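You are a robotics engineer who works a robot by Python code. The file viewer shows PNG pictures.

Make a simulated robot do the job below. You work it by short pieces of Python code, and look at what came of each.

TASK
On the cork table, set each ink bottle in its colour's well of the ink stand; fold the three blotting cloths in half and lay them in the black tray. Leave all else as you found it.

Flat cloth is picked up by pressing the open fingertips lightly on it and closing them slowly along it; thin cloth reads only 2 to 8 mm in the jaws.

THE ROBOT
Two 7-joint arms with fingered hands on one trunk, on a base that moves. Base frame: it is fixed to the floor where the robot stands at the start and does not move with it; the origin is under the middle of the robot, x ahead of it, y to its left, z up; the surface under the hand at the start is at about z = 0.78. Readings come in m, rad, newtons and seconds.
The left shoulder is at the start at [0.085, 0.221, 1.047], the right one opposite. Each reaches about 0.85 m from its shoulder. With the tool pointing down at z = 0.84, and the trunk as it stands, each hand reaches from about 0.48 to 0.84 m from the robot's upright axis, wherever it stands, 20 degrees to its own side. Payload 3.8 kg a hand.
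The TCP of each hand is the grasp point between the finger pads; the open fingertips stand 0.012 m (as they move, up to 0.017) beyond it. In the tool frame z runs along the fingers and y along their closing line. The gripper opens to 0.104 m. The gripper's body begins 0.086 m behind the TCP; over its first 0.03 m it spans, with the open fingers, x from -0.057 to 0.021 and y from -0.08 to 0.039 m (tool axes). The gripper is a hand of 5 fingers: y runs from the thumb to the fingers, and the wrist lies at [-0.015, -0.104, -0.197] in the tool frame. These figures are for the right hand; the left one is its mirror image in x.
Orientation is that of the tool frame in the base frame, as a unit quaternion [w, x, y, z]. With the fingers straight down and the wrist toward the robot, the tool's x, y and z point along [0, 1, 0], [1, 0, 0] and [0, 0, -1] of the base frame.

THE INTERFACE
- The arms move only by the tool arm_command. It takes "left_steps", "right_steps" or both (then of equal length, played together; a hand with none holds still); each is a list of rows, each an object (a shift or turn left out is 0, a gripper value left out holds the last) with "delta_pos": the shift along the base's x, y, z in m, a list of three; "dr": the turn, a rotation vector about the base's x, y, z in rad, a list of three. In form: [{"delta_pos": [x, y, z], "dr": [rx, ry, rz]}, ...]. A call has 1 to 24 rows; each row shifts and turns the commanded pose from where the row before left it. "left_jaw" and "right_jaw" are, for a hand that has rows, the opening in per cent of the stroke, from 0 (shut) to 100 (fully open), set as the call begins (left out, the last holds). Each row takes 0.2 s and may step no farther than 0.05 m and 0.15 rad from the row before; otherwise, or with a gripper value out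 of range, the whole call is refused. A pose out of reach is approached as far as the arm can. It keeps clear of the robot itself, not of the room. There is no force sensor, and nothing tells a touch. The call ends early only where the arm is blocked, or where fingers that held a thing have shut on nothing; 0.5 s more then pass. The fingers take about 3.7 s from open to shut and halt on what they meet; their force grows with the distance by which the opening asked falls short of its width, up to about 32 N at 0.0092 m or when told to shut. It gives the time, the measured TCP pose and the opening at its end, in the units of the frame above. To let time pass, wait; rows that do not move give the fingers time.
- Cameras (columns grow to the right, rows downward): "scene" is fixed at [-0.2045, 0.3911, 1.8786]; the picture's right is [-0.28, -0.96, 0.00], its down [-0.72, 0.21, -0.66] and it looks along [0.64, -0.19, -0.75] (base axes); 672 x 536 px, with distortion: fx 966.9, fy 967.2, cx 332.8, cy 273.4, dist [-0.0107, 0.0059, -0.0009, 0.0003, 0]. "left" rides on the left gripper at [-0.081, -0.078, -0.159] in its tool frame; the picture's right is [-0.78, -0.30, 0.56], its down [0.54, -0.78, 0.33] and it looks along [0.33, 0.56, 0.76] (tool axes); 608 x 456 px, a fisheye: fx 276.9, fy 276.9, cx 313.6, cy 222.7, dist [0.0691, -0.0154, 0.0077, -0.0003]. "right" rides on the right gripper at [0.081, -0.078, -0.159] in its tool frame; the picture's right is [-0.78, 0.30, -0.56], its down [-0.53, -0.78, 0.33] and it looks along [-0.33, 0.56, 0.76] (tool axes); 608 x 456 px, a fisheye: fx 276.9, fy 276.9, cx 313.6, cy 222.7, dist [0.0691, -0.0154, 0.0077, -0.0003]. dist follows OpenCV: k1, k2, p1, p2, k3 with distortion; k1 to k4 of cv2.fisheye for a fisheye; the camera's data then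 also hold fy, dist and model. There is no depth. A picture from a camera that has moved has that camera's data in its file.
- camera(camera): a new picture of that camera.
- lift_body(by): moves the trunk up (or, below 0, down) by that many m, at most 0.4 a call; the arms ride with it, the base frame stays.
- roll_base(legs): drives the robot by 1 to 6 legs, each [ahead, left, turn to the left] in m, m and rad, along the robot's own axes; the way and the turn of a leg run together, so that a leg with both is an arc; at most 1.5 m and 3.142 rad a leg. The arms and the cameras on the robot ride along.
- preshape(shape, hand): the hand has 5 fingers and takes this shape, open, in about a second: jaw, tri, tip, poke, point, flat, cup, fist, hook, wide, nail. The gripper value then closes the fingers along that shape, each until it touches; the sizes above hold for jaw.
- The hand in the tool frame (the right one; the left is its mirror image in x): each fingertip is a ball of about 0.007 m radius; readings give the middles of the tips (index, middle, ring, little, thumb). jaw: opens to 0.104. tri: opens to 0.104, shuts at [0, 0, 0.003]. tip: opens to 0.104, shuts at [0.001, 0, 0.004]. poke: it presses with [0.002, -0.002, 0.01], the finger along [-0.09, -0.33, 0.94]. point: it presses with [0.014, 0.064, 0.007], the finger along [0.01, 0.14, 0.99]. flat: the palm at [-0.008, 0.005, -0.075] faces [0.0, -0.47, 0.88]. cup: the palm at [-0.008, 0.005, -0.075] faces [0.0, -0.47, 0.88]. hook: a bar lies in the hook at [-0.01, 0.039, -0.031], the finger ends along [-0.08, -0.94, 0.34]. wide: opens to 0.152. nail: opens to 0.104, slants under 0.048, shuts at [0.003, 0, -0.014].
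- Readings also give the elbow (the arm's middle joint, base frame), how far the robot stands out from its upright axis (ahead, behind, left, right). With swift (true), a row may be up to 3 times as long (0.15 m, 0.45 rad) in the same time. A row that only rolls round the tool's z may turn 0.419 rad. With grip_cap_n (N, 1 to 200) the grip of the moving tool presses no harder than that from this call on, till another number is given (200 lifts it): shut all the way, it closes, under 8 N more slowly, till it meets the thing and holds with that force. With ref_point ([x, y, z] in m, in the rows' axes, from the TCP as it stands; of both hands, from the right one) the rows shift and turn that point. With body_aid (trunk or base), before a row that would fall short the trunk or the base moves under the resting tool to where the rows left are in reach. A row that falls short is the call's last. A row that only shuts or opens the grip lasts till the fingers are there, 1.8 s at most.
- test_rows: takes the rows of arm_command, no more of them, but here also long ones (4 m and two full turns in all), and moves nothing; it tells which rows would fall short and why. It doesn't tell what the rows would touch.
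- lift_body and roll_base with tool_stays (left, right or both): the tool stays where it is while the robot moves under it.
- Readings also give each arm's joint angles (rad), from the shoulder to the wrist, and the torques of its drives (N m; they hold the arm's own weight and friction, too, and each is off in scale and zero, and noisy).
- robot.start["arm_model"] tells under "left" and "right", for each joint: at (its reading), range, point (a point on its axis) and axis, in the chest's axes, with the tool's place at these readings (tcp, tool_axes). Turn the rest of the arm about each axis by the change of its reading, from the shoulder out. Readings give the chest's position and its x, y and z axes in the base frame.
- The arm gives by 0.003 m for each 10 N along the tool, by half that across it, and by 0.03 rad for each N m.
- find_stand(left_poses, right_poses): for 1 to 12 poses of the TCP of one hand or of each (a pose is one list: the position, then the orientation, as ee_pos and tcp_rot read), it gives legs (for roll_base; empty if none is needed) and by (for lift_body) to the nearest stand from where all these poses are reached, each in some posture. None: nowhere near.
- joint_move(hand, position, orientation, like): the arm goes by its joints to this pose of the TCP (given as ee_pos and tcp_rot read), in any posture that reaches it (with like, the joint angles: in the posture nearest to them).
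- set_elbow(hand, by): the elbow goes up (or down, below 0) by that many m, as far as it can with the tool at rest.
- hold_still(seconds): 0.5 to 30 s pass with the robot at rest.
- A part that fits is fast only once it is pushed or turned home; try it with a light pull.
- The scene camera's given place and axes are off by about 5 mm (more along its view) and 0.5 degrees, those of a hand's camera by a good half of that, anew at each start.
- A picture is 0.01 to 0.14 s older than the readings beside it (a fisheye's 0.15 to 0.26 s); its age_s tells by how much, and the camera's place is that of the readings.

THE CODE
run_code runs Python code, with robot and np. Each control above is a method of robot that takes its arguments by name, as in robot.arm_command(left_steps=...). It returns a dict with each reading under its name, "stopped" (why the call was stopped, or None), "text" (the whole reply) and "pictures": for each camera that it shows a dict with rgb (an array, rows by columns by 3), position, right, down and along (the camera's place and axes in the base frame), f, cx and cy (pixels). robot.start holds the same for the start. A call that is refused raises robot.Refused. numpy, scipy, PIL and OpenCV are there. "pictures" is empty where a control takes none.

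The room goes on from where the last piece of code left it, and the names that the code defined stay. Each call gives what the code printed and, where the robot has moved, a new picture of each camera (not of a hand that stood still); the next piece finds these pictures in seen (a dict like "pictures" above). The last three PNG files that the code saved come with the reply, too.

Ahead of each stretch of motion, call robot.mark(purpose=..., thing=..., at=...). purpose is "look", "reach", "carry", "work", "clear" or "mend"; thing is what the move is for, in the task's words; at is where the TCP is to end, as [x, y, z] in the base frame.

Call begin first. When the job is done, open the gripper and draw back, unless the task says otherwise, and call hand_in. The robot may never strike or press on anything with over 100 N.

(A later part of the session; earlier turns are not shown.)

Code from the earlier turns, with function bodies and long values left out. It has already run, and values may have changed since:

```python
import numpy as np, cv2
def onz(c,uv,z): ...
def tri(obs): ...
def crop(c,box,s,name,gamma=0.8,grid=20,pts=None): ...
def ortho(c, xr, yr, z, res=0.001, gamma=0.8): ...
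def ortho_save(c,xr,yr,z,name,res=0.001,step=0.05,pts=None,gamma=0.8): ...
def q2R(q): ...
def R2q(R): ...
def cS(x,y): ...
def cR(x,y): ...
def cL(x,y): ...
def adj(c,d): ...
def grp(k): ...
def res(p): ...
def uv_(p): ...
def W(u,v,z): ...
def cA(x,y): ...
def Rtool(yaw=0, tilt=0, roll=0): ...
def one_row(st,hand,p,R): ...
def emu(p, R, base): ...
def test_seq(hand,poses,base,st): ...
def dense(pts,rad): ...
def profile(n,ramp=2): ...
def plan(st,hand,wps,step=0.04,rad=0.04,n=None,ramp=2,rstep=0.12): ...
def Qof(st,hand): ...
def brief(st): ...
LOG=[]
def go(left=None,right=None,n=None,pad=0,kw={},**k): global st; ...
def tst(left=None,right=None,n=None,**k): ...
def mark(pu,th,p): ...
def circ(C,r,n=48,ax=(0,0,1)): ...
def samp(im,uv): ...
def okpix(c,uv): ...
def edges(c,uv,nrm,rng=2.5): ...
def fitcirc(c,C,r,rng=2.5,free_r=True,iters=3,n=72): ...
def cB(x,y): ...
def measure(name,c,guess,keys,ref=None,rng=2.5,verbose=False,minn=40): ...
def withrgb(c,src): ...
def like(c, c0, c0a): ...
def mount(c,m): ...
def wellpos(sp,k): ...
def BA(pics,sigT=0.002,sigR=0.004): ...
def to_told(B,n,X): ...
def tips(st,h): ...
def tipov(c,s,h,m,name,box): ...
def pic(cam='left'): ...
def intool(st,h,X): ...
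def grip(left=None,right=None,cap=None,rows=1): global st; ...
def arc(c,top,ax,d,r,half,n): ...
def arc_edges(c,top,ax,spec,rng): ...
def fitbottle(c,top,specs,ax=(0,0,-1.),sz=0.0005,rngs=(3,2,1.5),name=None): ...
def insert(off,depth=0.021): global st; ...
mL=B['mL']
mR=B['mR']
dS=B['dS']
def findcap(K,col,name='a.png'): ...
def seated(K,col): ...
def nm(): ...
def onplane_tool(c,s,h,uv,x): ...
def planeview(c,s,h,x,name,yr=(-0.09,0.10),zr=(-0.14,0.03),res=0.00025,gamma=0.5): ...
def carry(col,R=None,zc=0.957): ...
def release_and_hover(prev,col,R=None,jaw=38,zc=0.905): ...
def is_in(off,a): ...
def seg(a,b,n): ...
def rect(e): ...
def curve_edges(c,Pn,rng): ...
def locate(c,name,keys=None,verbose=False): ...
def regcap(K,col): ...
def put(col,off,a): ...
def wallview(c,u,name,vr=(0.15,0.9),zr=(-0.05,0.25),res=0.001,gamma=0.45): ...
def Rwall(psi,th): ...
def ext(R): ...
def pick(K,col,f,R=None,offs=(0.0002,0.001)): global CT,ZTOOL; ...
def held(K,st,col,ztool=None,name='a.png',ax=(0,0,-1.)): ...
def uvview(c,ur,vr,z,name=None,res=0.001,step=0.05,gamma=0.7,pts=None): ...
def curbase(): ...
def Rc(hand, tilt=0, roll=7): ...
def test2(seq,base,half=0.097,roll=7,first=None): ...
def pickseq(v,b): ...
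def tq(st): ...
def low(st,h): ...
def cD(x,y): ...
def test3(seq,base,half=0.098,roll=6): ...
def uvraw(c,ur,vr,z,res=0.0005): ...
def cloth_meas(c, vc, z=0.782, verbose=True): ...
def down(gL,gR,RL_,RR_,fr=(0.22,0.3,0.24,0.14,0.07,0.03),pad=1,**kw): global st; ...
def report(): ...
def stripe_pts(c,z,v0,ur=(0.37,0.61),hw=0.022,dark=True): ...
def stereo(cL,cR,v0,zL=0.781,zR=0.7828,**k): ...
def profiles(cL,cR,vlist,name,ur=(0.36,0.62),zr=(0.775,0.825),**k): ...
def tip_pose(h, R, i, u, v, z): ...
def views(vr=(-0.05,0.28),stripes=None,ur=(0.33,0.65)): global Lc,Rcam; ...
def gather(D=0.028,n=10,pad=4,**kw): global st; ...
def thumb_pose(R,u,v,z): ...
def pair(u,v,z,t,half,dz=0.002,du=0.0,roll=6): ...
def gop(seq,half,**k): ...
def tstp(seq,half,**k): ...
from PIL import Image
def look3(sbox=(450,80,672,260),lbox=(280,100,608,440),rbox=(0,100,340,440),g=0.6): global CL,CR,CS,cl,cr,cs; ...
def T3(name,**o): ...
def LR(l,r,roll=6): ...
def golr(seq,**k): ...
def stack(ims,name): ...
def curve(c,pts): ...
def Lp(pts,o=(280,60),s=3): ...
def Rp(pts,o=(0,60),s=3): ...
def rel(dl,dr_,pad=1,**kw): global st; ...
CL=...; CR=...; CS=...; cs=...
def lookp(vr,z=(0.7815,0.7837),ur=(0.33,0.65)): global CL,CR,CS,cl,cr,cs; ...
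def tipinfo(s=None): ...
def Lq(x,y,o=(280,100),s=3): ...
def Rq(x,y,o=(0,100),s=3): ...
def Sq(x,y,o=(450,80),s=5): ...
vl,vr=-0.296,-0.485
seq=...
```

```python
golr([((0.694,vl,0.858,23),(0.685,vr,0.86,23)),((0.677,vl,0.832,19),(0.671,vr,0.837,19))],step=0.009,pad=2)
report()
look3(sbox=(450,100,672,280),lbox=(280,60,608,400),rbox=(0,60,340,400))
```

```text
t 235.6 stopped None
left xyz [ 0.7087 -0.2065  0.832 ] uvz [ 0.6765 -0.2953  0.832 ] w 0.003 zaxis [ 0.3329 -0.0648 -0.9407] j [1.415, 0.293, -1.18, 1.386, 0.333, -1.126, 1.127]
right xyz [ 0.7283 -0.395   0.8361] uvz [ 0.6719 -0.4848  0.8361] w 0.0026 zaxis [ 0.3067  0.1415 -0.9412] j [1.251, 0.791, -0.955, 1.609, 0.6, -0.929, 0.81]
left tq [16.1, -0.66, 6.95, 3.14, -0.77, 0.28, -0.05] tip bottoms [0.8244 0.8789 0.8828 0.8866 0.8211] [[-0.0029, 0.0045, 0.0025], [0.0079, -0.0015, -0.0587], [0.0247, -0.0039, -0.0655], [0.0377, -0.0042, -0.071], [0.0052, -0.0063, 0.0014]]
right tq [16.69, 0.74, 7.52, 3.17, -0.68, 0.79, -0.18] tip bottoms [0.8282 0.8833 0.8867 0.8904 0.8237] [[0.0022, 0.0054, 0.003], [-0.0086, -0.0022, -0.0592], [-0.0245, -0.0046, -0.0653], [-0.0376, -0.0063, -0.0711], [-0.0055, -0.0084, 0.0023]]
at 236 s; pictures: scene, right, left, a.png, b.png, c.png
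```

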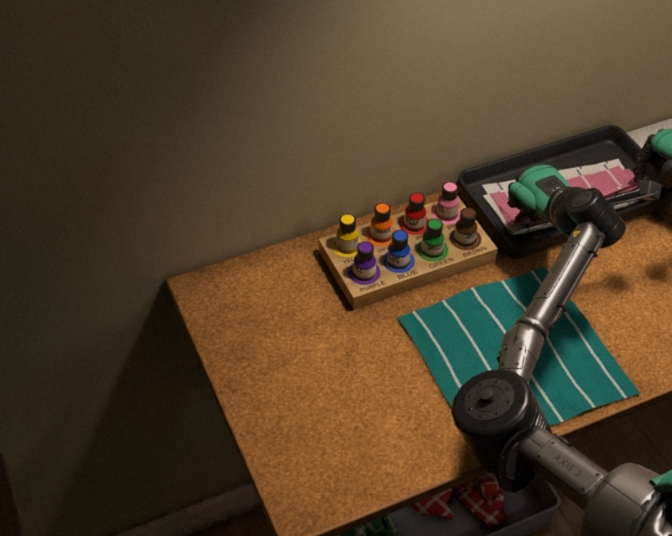

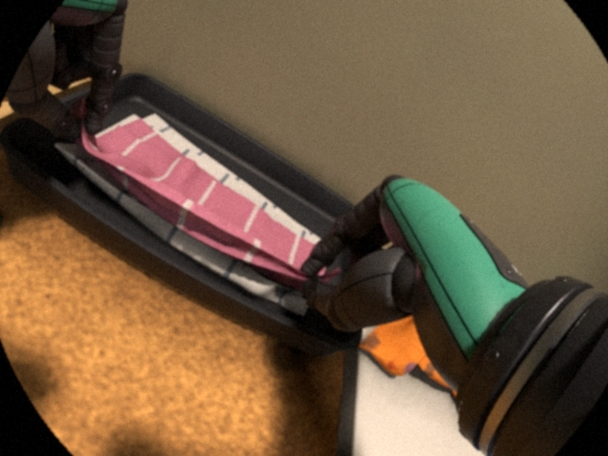

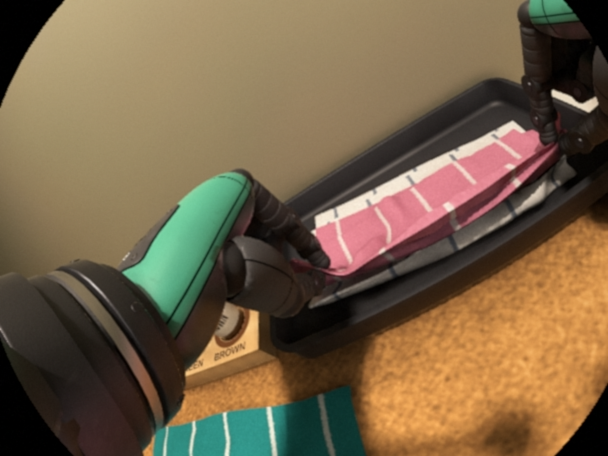

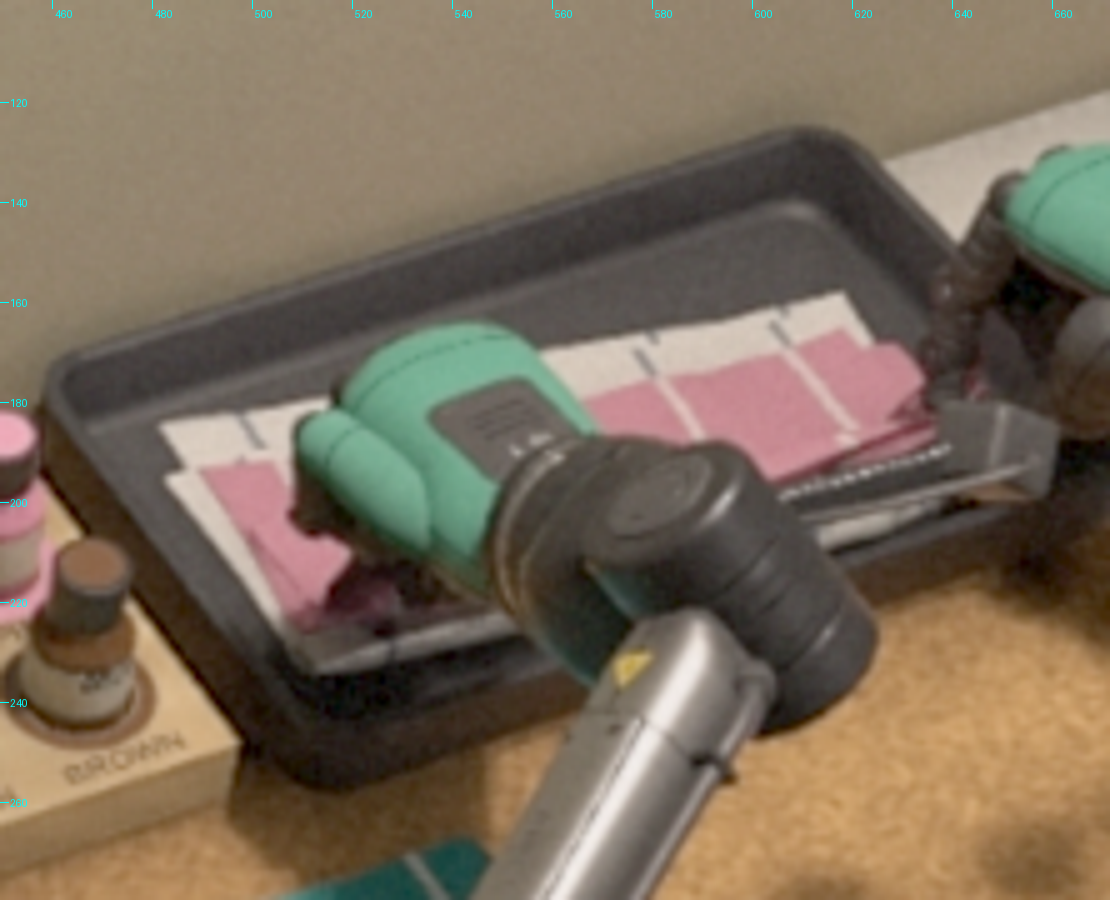

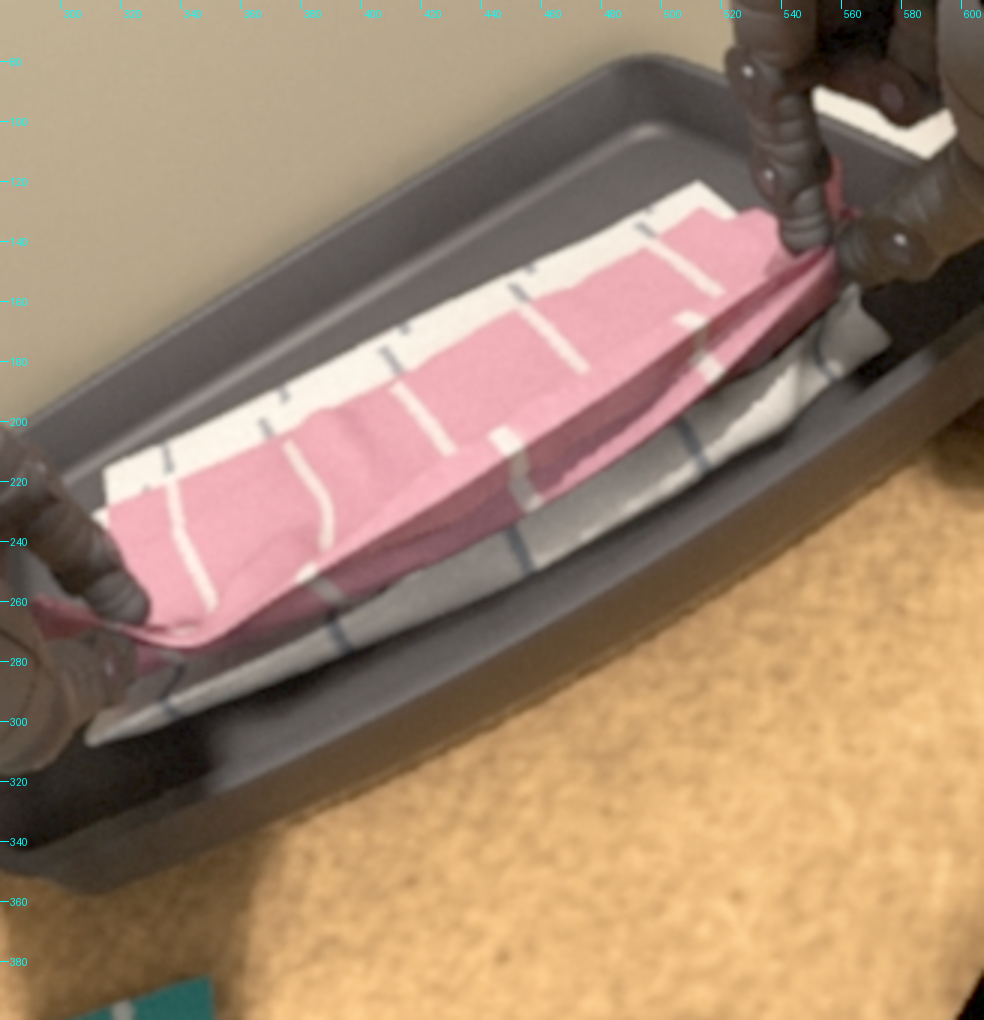

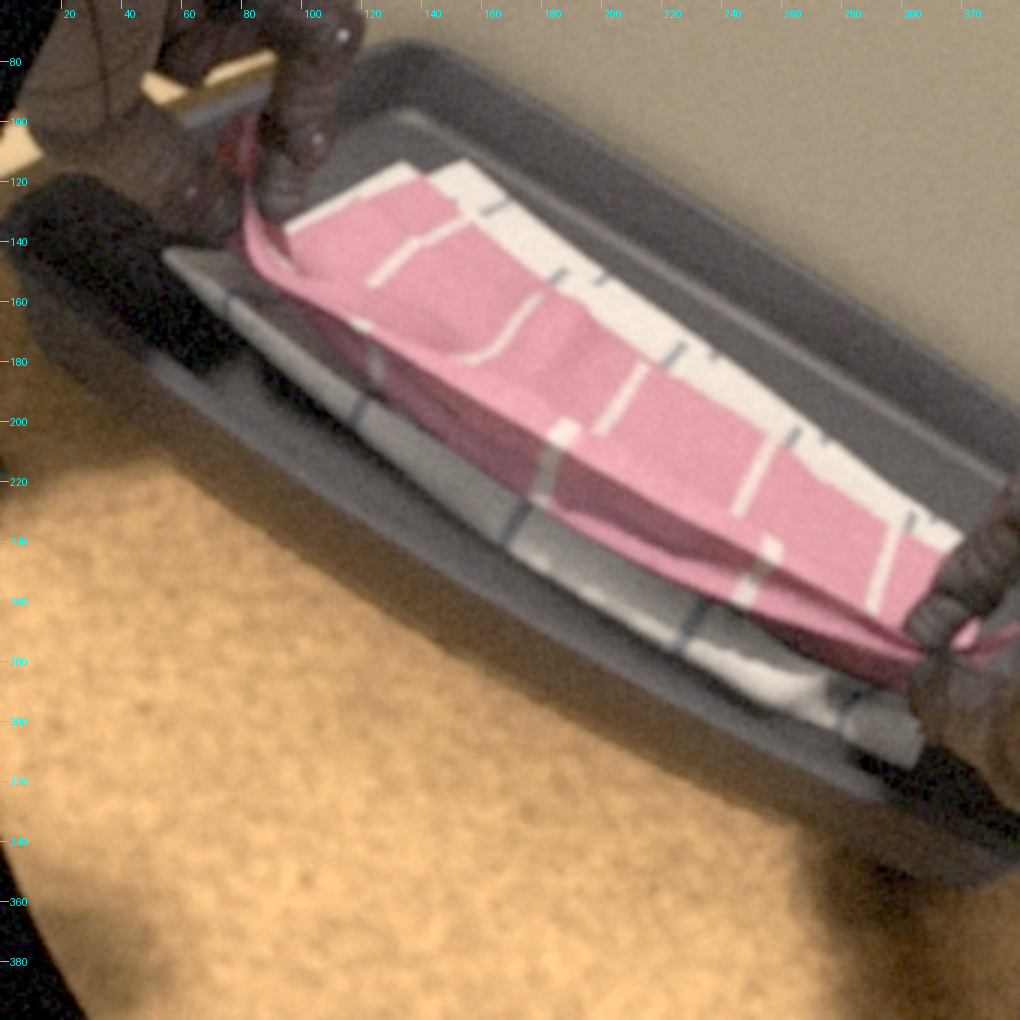

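```python
def top3(z=0.79,name='a.png',ur=(0.62,0.84),g=0.9):
    a=uvview(CL,ur,(-0.57,-0.21),z,res=0.0004,gamma=g)
    b=uvview(CR,ur,(-0.57,-0.21),z+0.003,res=0.0004,gamma=g)
    c=uvview(CS,ur,(-0.57,-0.21),z-0.004,res=0.0004,gamma=g)
    stack([a,b,c],name)
top3(0.791)
```

```text
at 236 s; pictures: a.png
```

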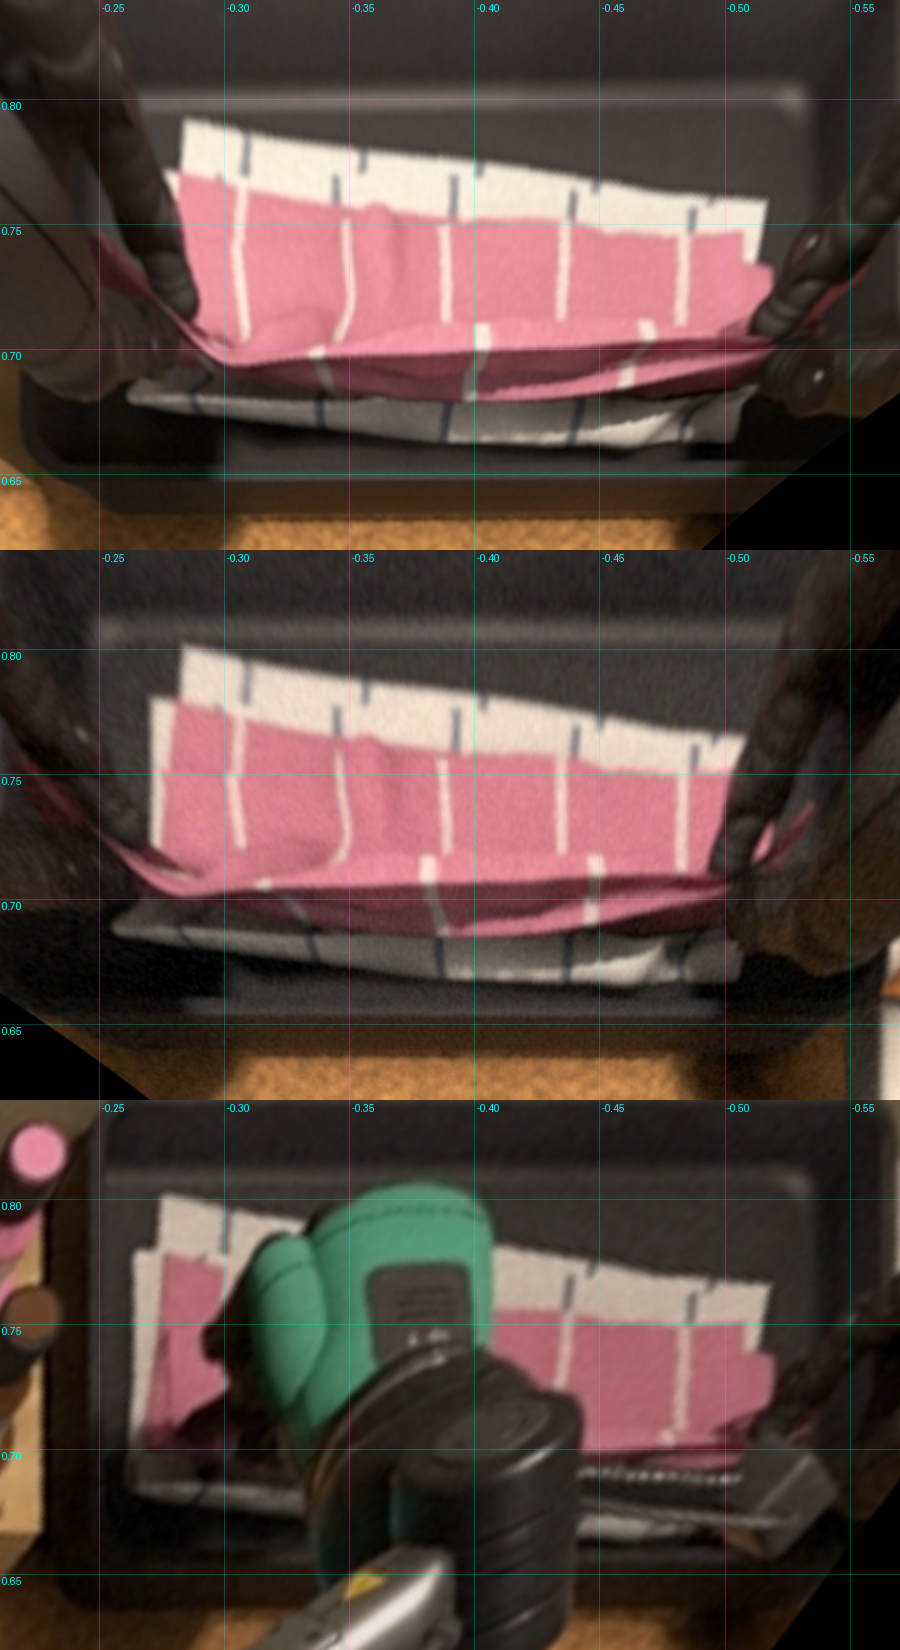

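```python
mark('clear','pink blotting cloth',W(0.68,vl,0.835))
ps=[LR((0.678,vl,0.831,15),(0.675,vr,0.835,15))]
go(left=[ps[0][0]],right=[ps[0][1]],n=4,pad=2,kw=dict(left_jaw=26,right_jaw=26,grip_cap_n=200))
report(); look3(sbox=(450,100,672,280),lbox=(280,60,608,400),rbox=(0,60,340,400))
```

```text
t 237.0 stopped None
left xyz [ 0.7107 -0.2072  0.831 ] uvz [ 0.6784 -0.2963  0.831 ] w 0.0274 zaxis [ 0.2675 -0.0722 -0.9609] j [1.438, 0.265, -1.162, 1.323, 0.421, -1.143, 1.061]
right xyz [ 0.731  -0.3952  0.8352] uvz [ 0.6745 -0.4854  0.8352] w 0.0289 zaxis [ 0.2382  0.1421 -0.9608] j [1.292, 0.759, -0.956, 1.545, 0.693, -0.977, 0.745]
left tq [16.49, -1.81, 6.8, 3.64, -0.67, 0.47, -0.02] tip bottoms [0.8251 0.8672 0.8724 0.877  0.8163] [[0.0006, 0.0212, 0.0045], [0.0091, -0.0037, -0.0469], [0.0246, -0.0064, -0.0547], [0.0379, -0.0085, -0.0614], [-0.0001, -0.0212, 0.0023]]
right tq [15.88, 0.08, 7.24, 2.92, -0.41, 1.04, -0.05] tip bottoms [0.8303 0.8708 0.8768 0.8821 0.8197] [[0.0005, 0.0212, 0.0035], [-0.0082, -0.0038, -0.0463], [-0.025, -0.0071, -0.0552], [-0.036, -0.008, -0.0622], [0.0004, -0.022, 0.003]]
at 237 s; pictures: scene, right, left, a.png, b.png, c.png
```

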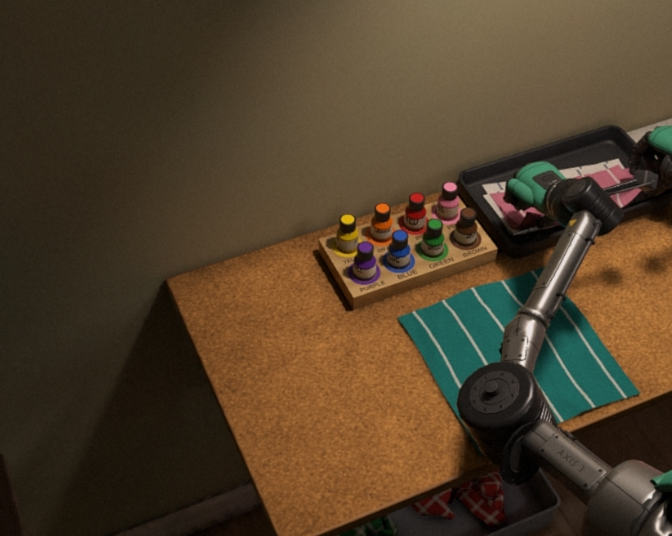

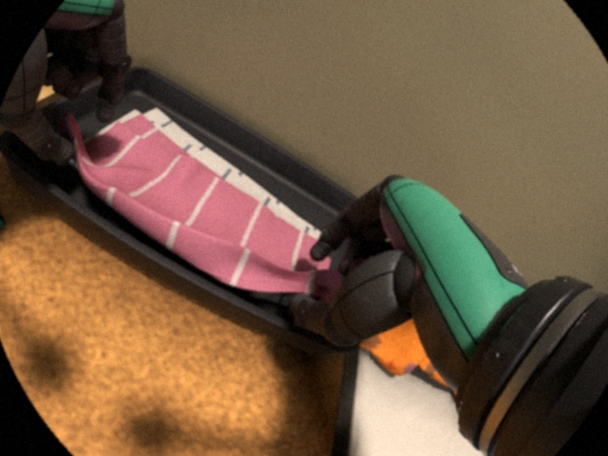

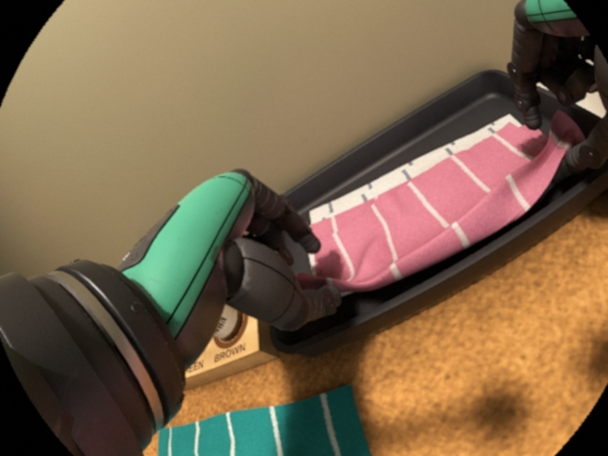

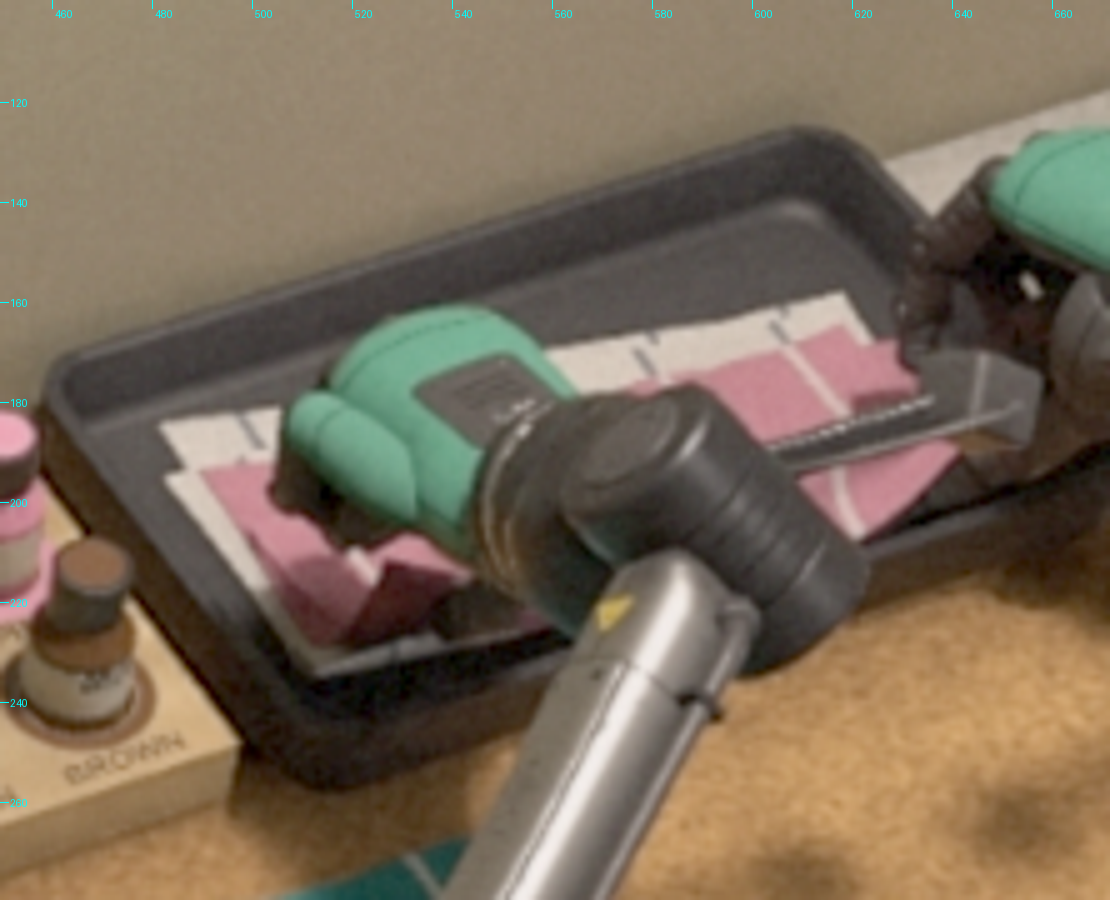

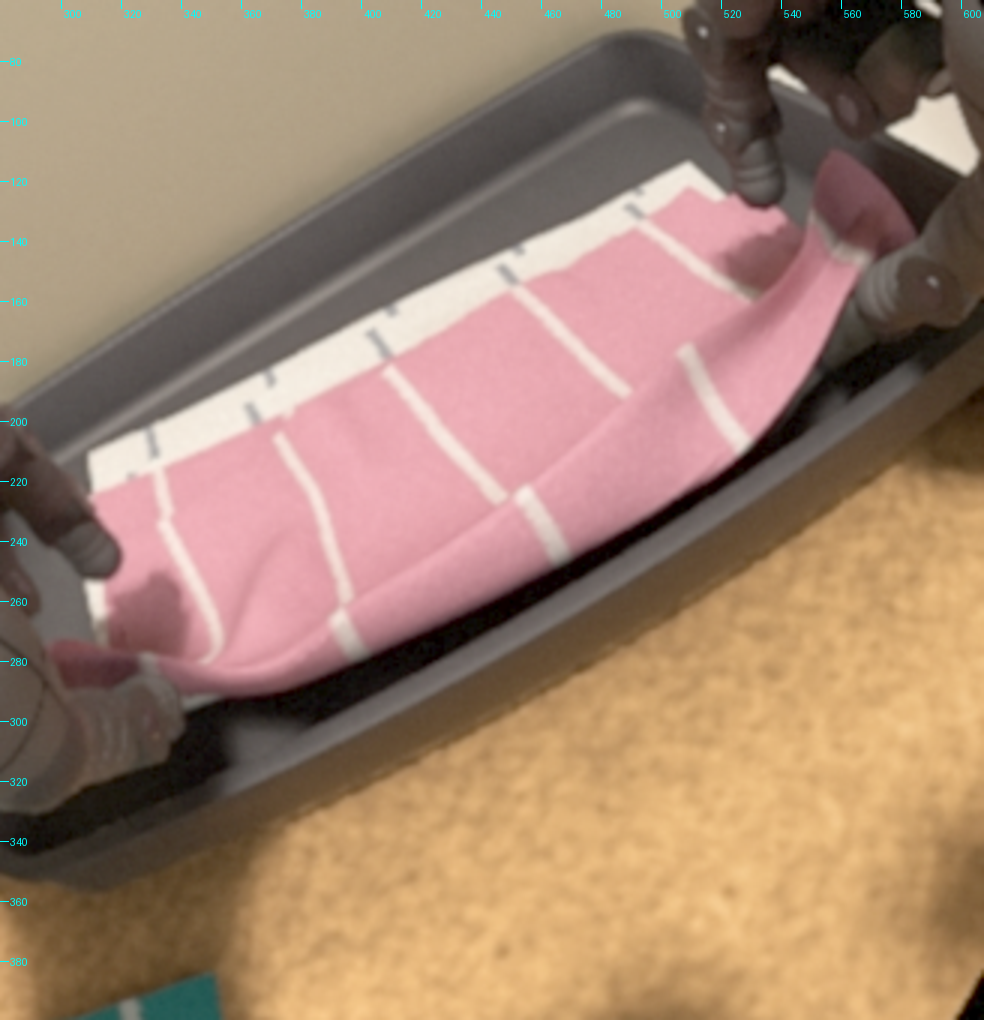

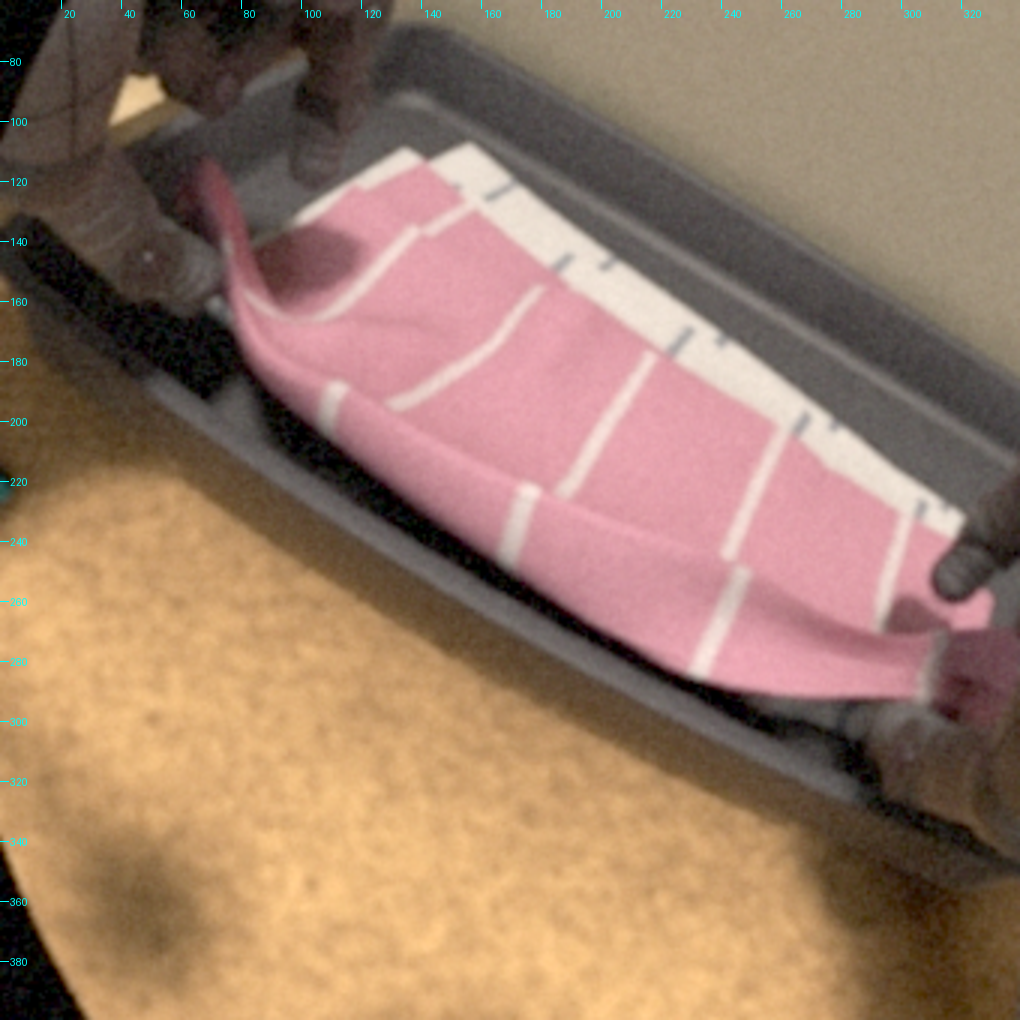

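```python
VT_=-0.1495
a=[((0.658,vl,0.834,16),(0.655,vr,0.838,16)),((0.635,vl,0.845,15),(0.632,vr,0.849,15))]
b=[((0.585,-0.27,0.866,10),(0.583,-0.46,0.868,10)),
   ((0.515,-0.14,0.86,2),(0.515,-0.332,0.862,2)),
   ((0.49,VT_+0.092,0.835,-0.5),(0.49,VT_-0.10,0.837,-0.3)),
   ((0.488,VT_+0.096,0.812,-0.7),(0.488,VT_-0.096,0.814,-0.3))]
ps=[LR(l,r) for l,r in a+b]
if tst(left=[p[0] for p in ps],right=[p[1] for p in ps],step=0.035):
    golr(a,n=5,kw=dict(left_jaw=46,right_jaw=46))
    mark('reach','teal blotting cloth',W(0.488,VT_+0.096,0.79))
    golr(b,step=0.04,pad=2)
    report(); tipinfo()
    cs=pic('scene'); cl=pic('left'); cr=pic('right')
    CL=mount(cl,mL); CR=mount(cr,mR); CS=adj(cs,dS)
    a_=uvview(CL,(0.33,0.66),(-0.31,0.01),0.7815,res=0.0006)
    b_=uvview(CR,(0.33,0.66),(-0.31,0.01),0.7837,res=0.0006)
    Image.fromarray(np.hstack([np.asarray(a_),np.asarray(b_)])).save('a.png')
    crop(cs,(450,100,672,280),5,'b.png',gamma=0.7)
```

```text
13 rows: every row is in reach
t 241.3 stopped None
left xyz [0.4907 0.009  0.8117] uvz [ 0.4878 -0.0538  0.8117] w 0.0455 zaxis [ 0.0081 -0.1028 -0.9947] j [1.089, 1.232, -0.888, 2.164, 0.922, -1.187, 0.951]
right xyz [ 0.5151 -0.1808  0.8149] uvz [ 0.4878 -0.2451  0.8149] w 0.0481 zaxis [-0.0222  0.1048 -0.9943] j [1.339, 0.375, -1.19, 1.899, 0.574, -1.616, 1.293]
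left tq [9.65, 4.34, 7.17, 1.84, -0.5, 0.38, -0.02] tip bottoms [0.8003 0.8504 0.8566 0.8619 0.8016] [[-0.0004, 0.0314, 0.0043], [0.0091, -0.0037, -0.0469], [0.0246, -0.0064, -0.0547], [0.0379, -0.0085, -0.0614], [0.0003, -0.0318, 0.0033]]
right tq [13.49, -3.97, 6.69, 3.57, -0.69, 0.53, -0.18] tip bottoms [0.8042 0.8531 0.8602 0.8659 0.8055] [[0.0003, 0.0307, 0.0035], [-0.0082, -0.0038, -0.0463], [-0.025, -0.0071, -0.0552], [-0.0369, -0.008, -0.0622], [-0.0004, -0.0323, 0.0027]]
l w0.0455 i(0.5192 0.8003) t(0.4560 0.8016) d-1.3 tilt-0.3
r w0.0481 i(0.5185 0.8042) t(0.4555 0.8055) d-1.3 tilt-0.5
at 241 s; pictures: scene, right, left, a.png, b.png
```

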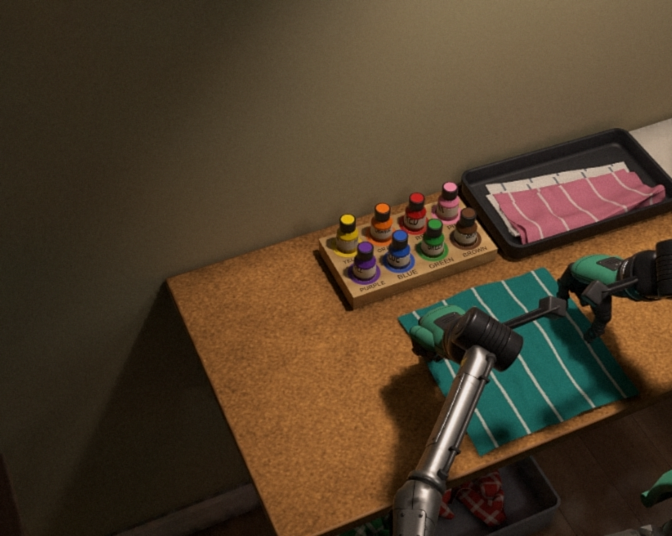

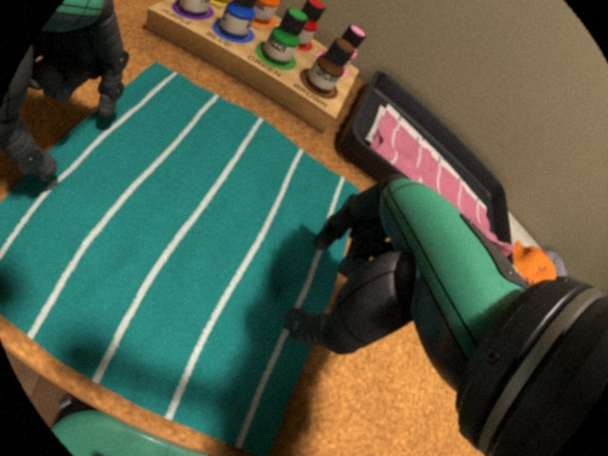

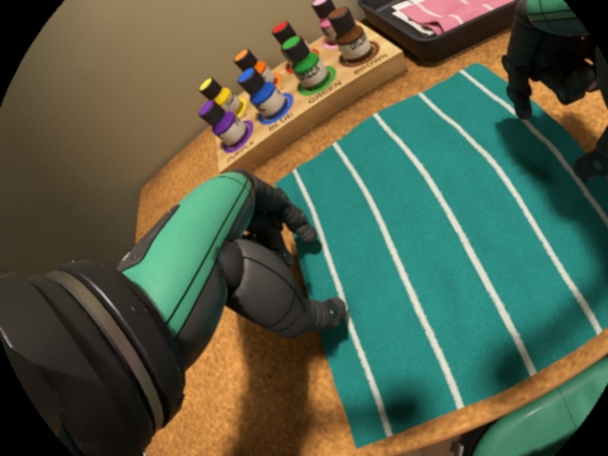

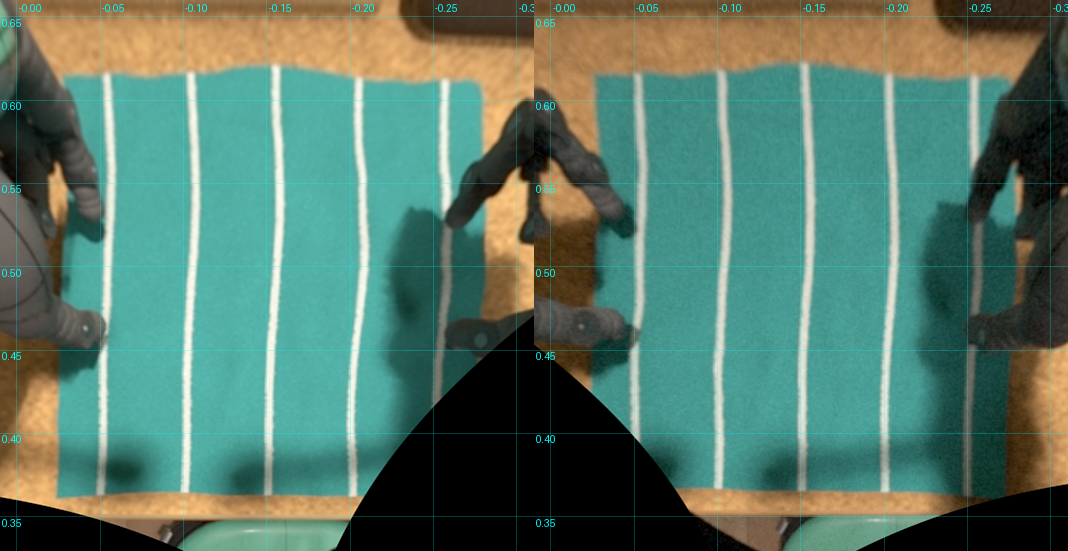

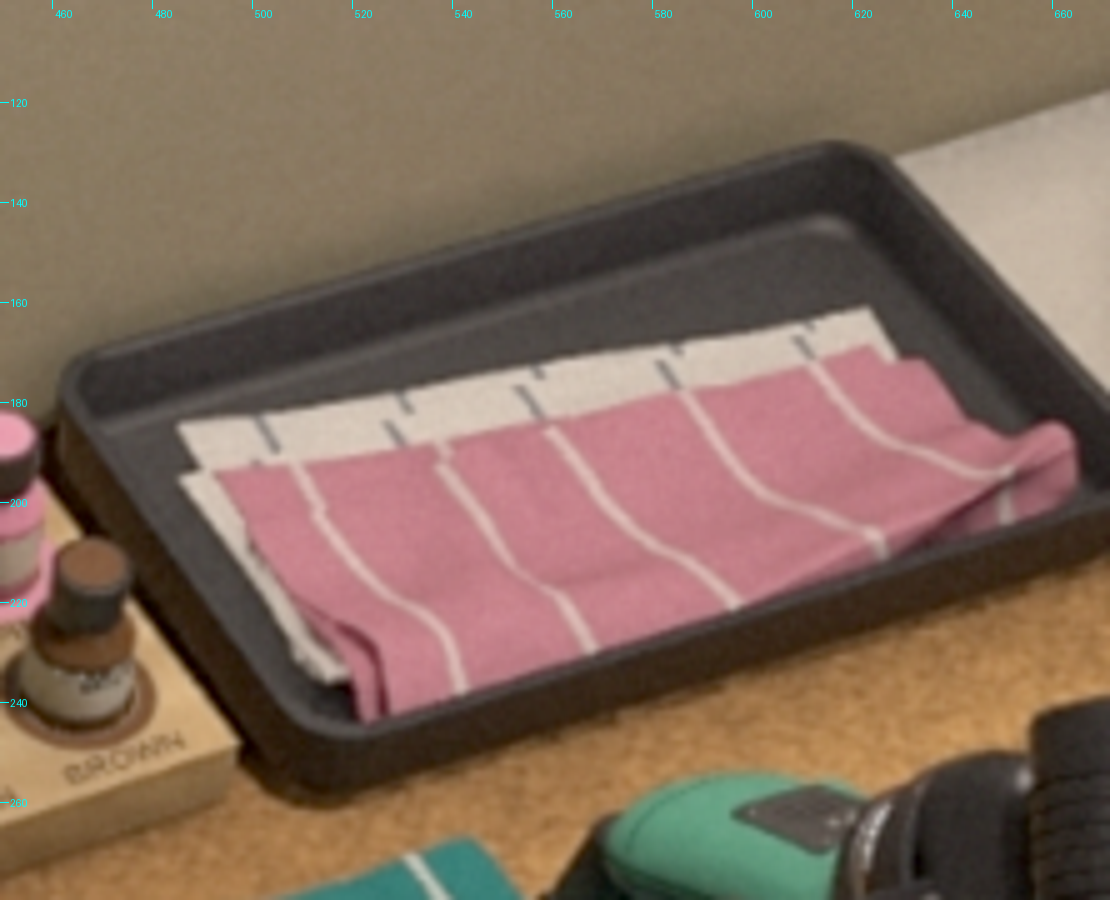

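```python
ims=[]
for s in LOG[-4:]:
    print(s['t'],list(s['pictures'].keys()), np.round(uv_(np.array(s['left_ee_pos'])),4),np.round(uv_(np.array(s['right_ee_pos'])),4), s['left_joint torques'], s['right_joint torques'])
    if 'scene' in s['pictures']:
        c=adj(s['pictures']['scene'],dS)
        ims.append(np.asarray(uvview(c,(0.60,0.86),(-0.59,-0.19),0.808,res=0.0005,gamma=0.5)))
ims=ims[-3:]+[np.asarray(uvview(CS,(0.60,0.86),(-0.59,-0.19),0.808,res=0.0005,gamma=0.5))]
while len(ims)<4: ims.insert(0,ims[0])
Image.fromarray(np.vstack([np.hstack(ims[:2]),np.hstack(ims[2:])])).save('a.png')
```

```text
235.6 [] [[ 0.6765 -0.2953  0.832 ]] [[ 0.6719 -0.4848  0.8361]] [16.1, -0.66, 6.95, 3.14, -0.77, 0.28, -0.05] [16.69, 0.74, 7.52, 3.17, -0.68, 0.79, -0.18]
237.0 [] [[ 0.6784 -0.2963  0.831 ]] [[ 0.6745 -0.4854  0.8352]] [16.49, -1.81, 6.8, 3.64, -0.67, 0.47, -0.02] [15.88, 0.08, 7.24, 2.92, -0.41, 1.04, -0.05]
238.5 [] [[ 0.6352 -0.296   0.8454]] [[ 0.6322 -0.4853  0.8489]] [15.53, -1.74, 7.12, 3.45, -0.65, 0.36, -0.04] [15.44, -0.01, 7.72, 3.17, -0.4, 0.79, -0.21]
241.3 [] [[ 0.4878 -0.0538  0.8117]] [[ 0.4878 -0.2451  0.8149]] [9.65, 4.34, 7.17, 1.84, -0.5, 0.38, -0.02] [13.49, -3.97, 6.69, 3.57, -0.69, 0.53, -0.18]
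at 241 s; pictures: a.png
```

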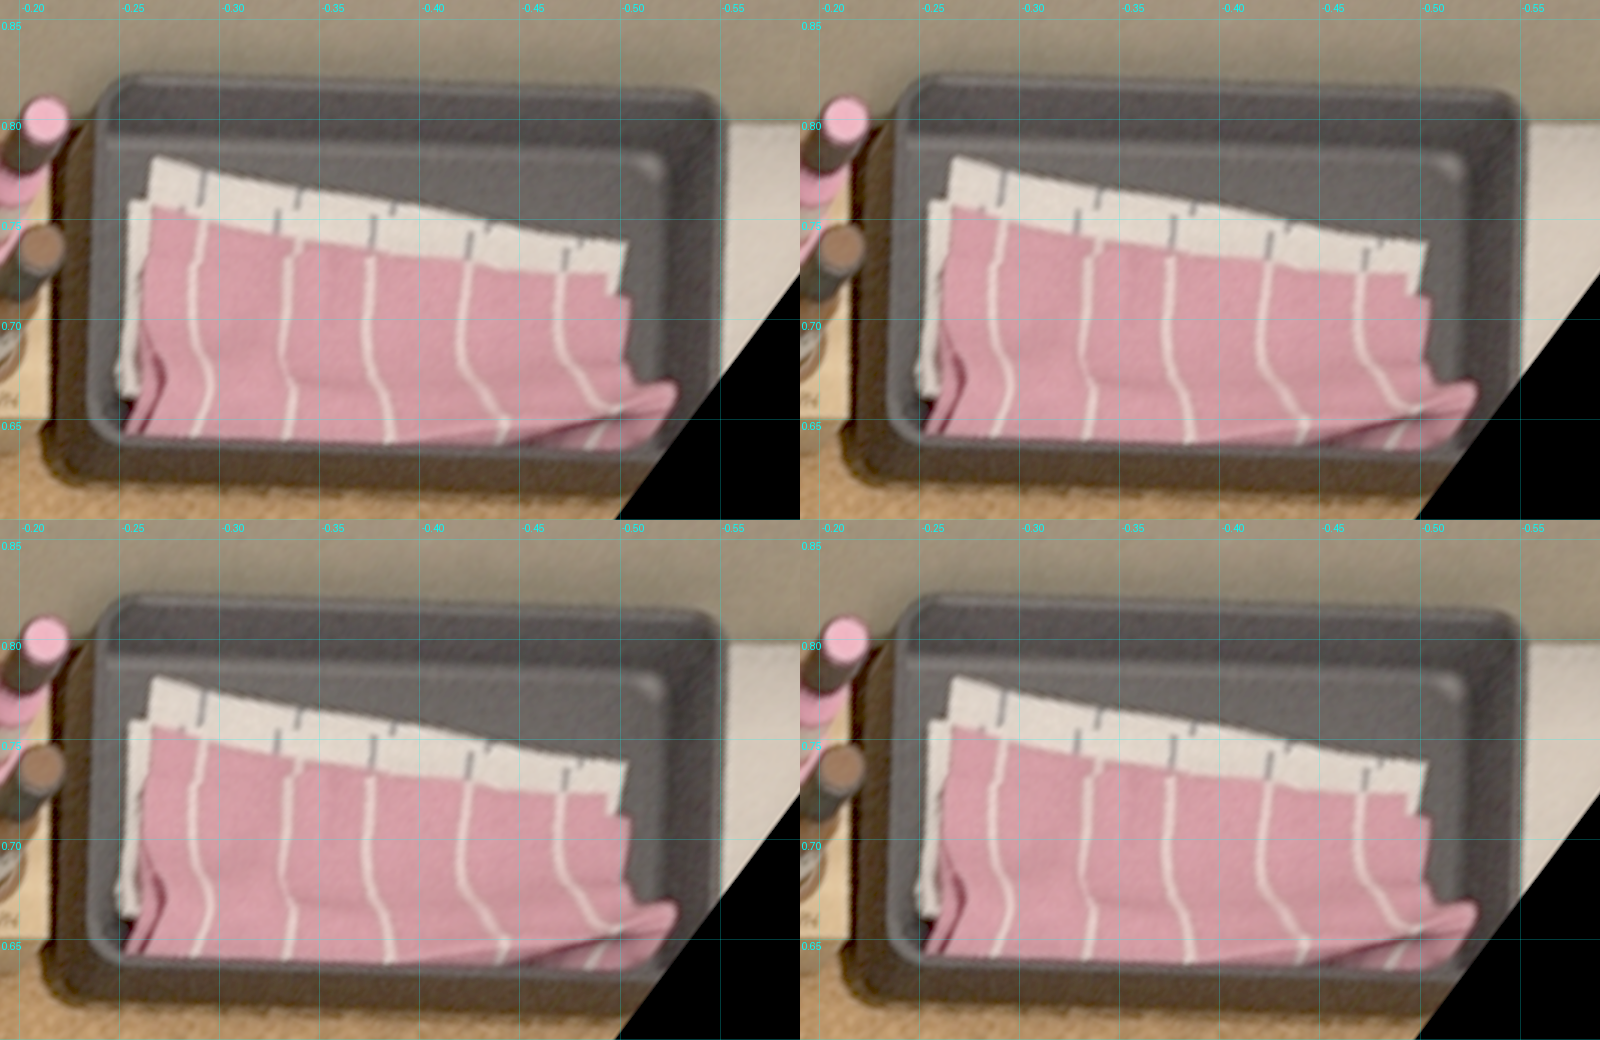

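```python
gL=W(0.489,-0.055,0.7885); gR=W(0.488,-0.248,0.7907)
down(gL,gR,Rc('left',-0.9,6),Rc('right',-0.5,6),pad=1)
report(); tipinfo()
```

```text
t 243.2 stopped None
left xyz [0.4923 0.0072 0.7926] uvz [ 0.4892 -0.0558  0.7926] w 0.0459 zaxis [ 0.0013 -0.1075 -0.9942] j [1.056, 1.211, -0.908, 2.138, 0.883, -1.155, 0.955]
right xyz [ 0.5155 -0.1838  0.7945] uvz [ 0.4878 -0.2482  0.7945] w 0.0474 zaxis [-0.0181  0.1063 -0.9942] j [1.3, 0.389, -1.21, 1.892, 0.536, -1.573, 1.297]
left tq [6.75, 5.52, 4.7, 1.4, -0.18, -0.07, -0.02] tip bottoms [0.781  0.8313 0.8374 0.8427 0.7827] [[-0.0004, 0.0314, 0.0043], [0.0091, -0.0037, -0.0469], [0.0246, -0.0064, -0.0547], [0.0379, -0.0085, -0.0614], [0.0003, -0.0318, 0.0033]]
right tq [11.51, -2.42, 3.62, 1.9, 0.12, 0.05, -0.27] tip bottoms [0.7839 0.8327 0.8397 0.8454 0.7849] [[0.0003, 0.0307, 0.0035], [-0.0082, -0.0038, -0.0463], [-0.025, -0.0071, -0.0552], [-0.0369, -0.008, -0.0622], [-0.0004, -0.0323, 0.0027]]
l w0.0459 i(0.5205 0.7810) t(0.4573 0.7827) d-1.7 tilt-0.7
r w0.0474 i(0.5185 0.7839) t(0.4555 0.7849) d-1.0 tilt-0.3
at 243 s; pictures: scene, right, left
```

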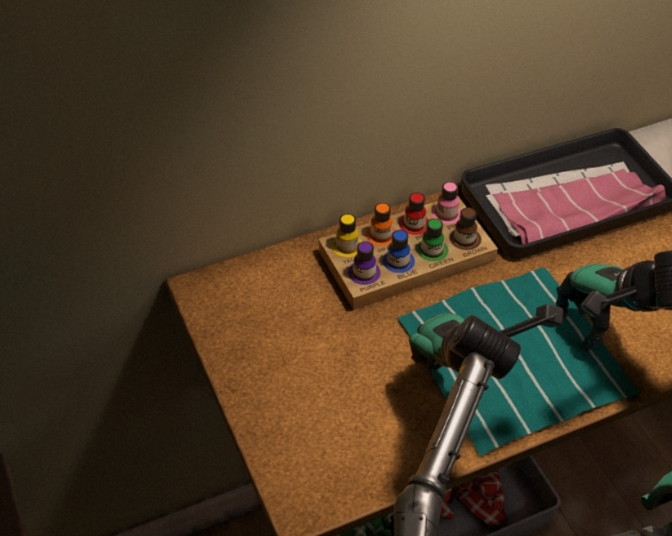

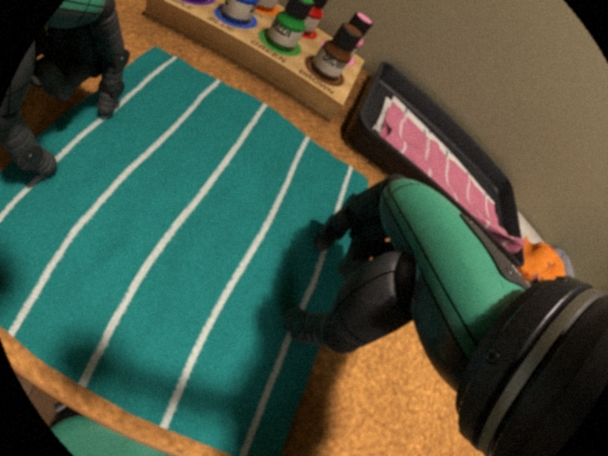

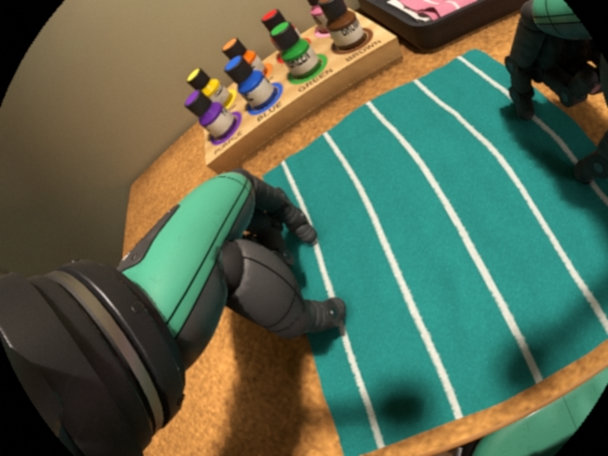

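```python
mark('work','teal blotting cloth',W(0.489,-0.055,0.79))
grip(left=12,right=12,rows=2)
report(); tipinfo()
lookp((-0.31,0.01))
```

```text
t 245.0 stopped stopped in row 2 (left hand): the held thing left the tool; the commanded pose is now the measured one
left xyz [0.4918 0.0078 0.7902] uvz [ 0.4888 -0.0551  0.7902] w 0.0085 zaxis [-0.0073 -0.1051 -0.9944] j [1.056, 1.211, -0.909, 2.136, 0.888, -1.159, 0.953]
right xyz [ 0.5164 -0.183   0.794 ] uvz [ 0.4888 -0.2475  0.794 ] w 0.0118 zaxis [-0.0152  0.1066 -0.9942] j [1.3, 0.391, -1.211, 1.892, 0.532, -1.571, 1.299]
left tq [9.15, 5.5, 7.05, 1.95, -0.54, 0.29, -0.03] tip bottoms [0.7811 0.8359 0.8428 0.846  0.783 ] [[-0.0019, 0.0043, 0.0022], [0.0094, -0.0034, -0.0539], [0.0229, -0.0073, -0.0622], [0.0356, -0.007, -0.0667], [-0.0003, -0.004, 0.0003]]
right tq [12.67, -2.22, 5.88, 3.23, -0.41, 0.14, -0.23] tip bottoms [0.7858 0.8439 0.8494 0.852  0.7877] [[0.0008, 0.0108, 0.0013], [-0.0085, -0.0029, -0.0581], [-0.0251, -0.0058, -0.0655], [-0.0375, -0.0061, -0.0694], [0.0003, -0.0042, -0.0007]]
l w0.0085 i(0.4930 0.7811) t(0.4848 0.7830) d-1.9 tilt-1.2
r w0.0118 i(0.4996 0.7858) t(0.4846 0.7877) d-2.0 tilt-0.1
at 245 s; pictures: scene, right, left, a.png, b.png, c.png
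```

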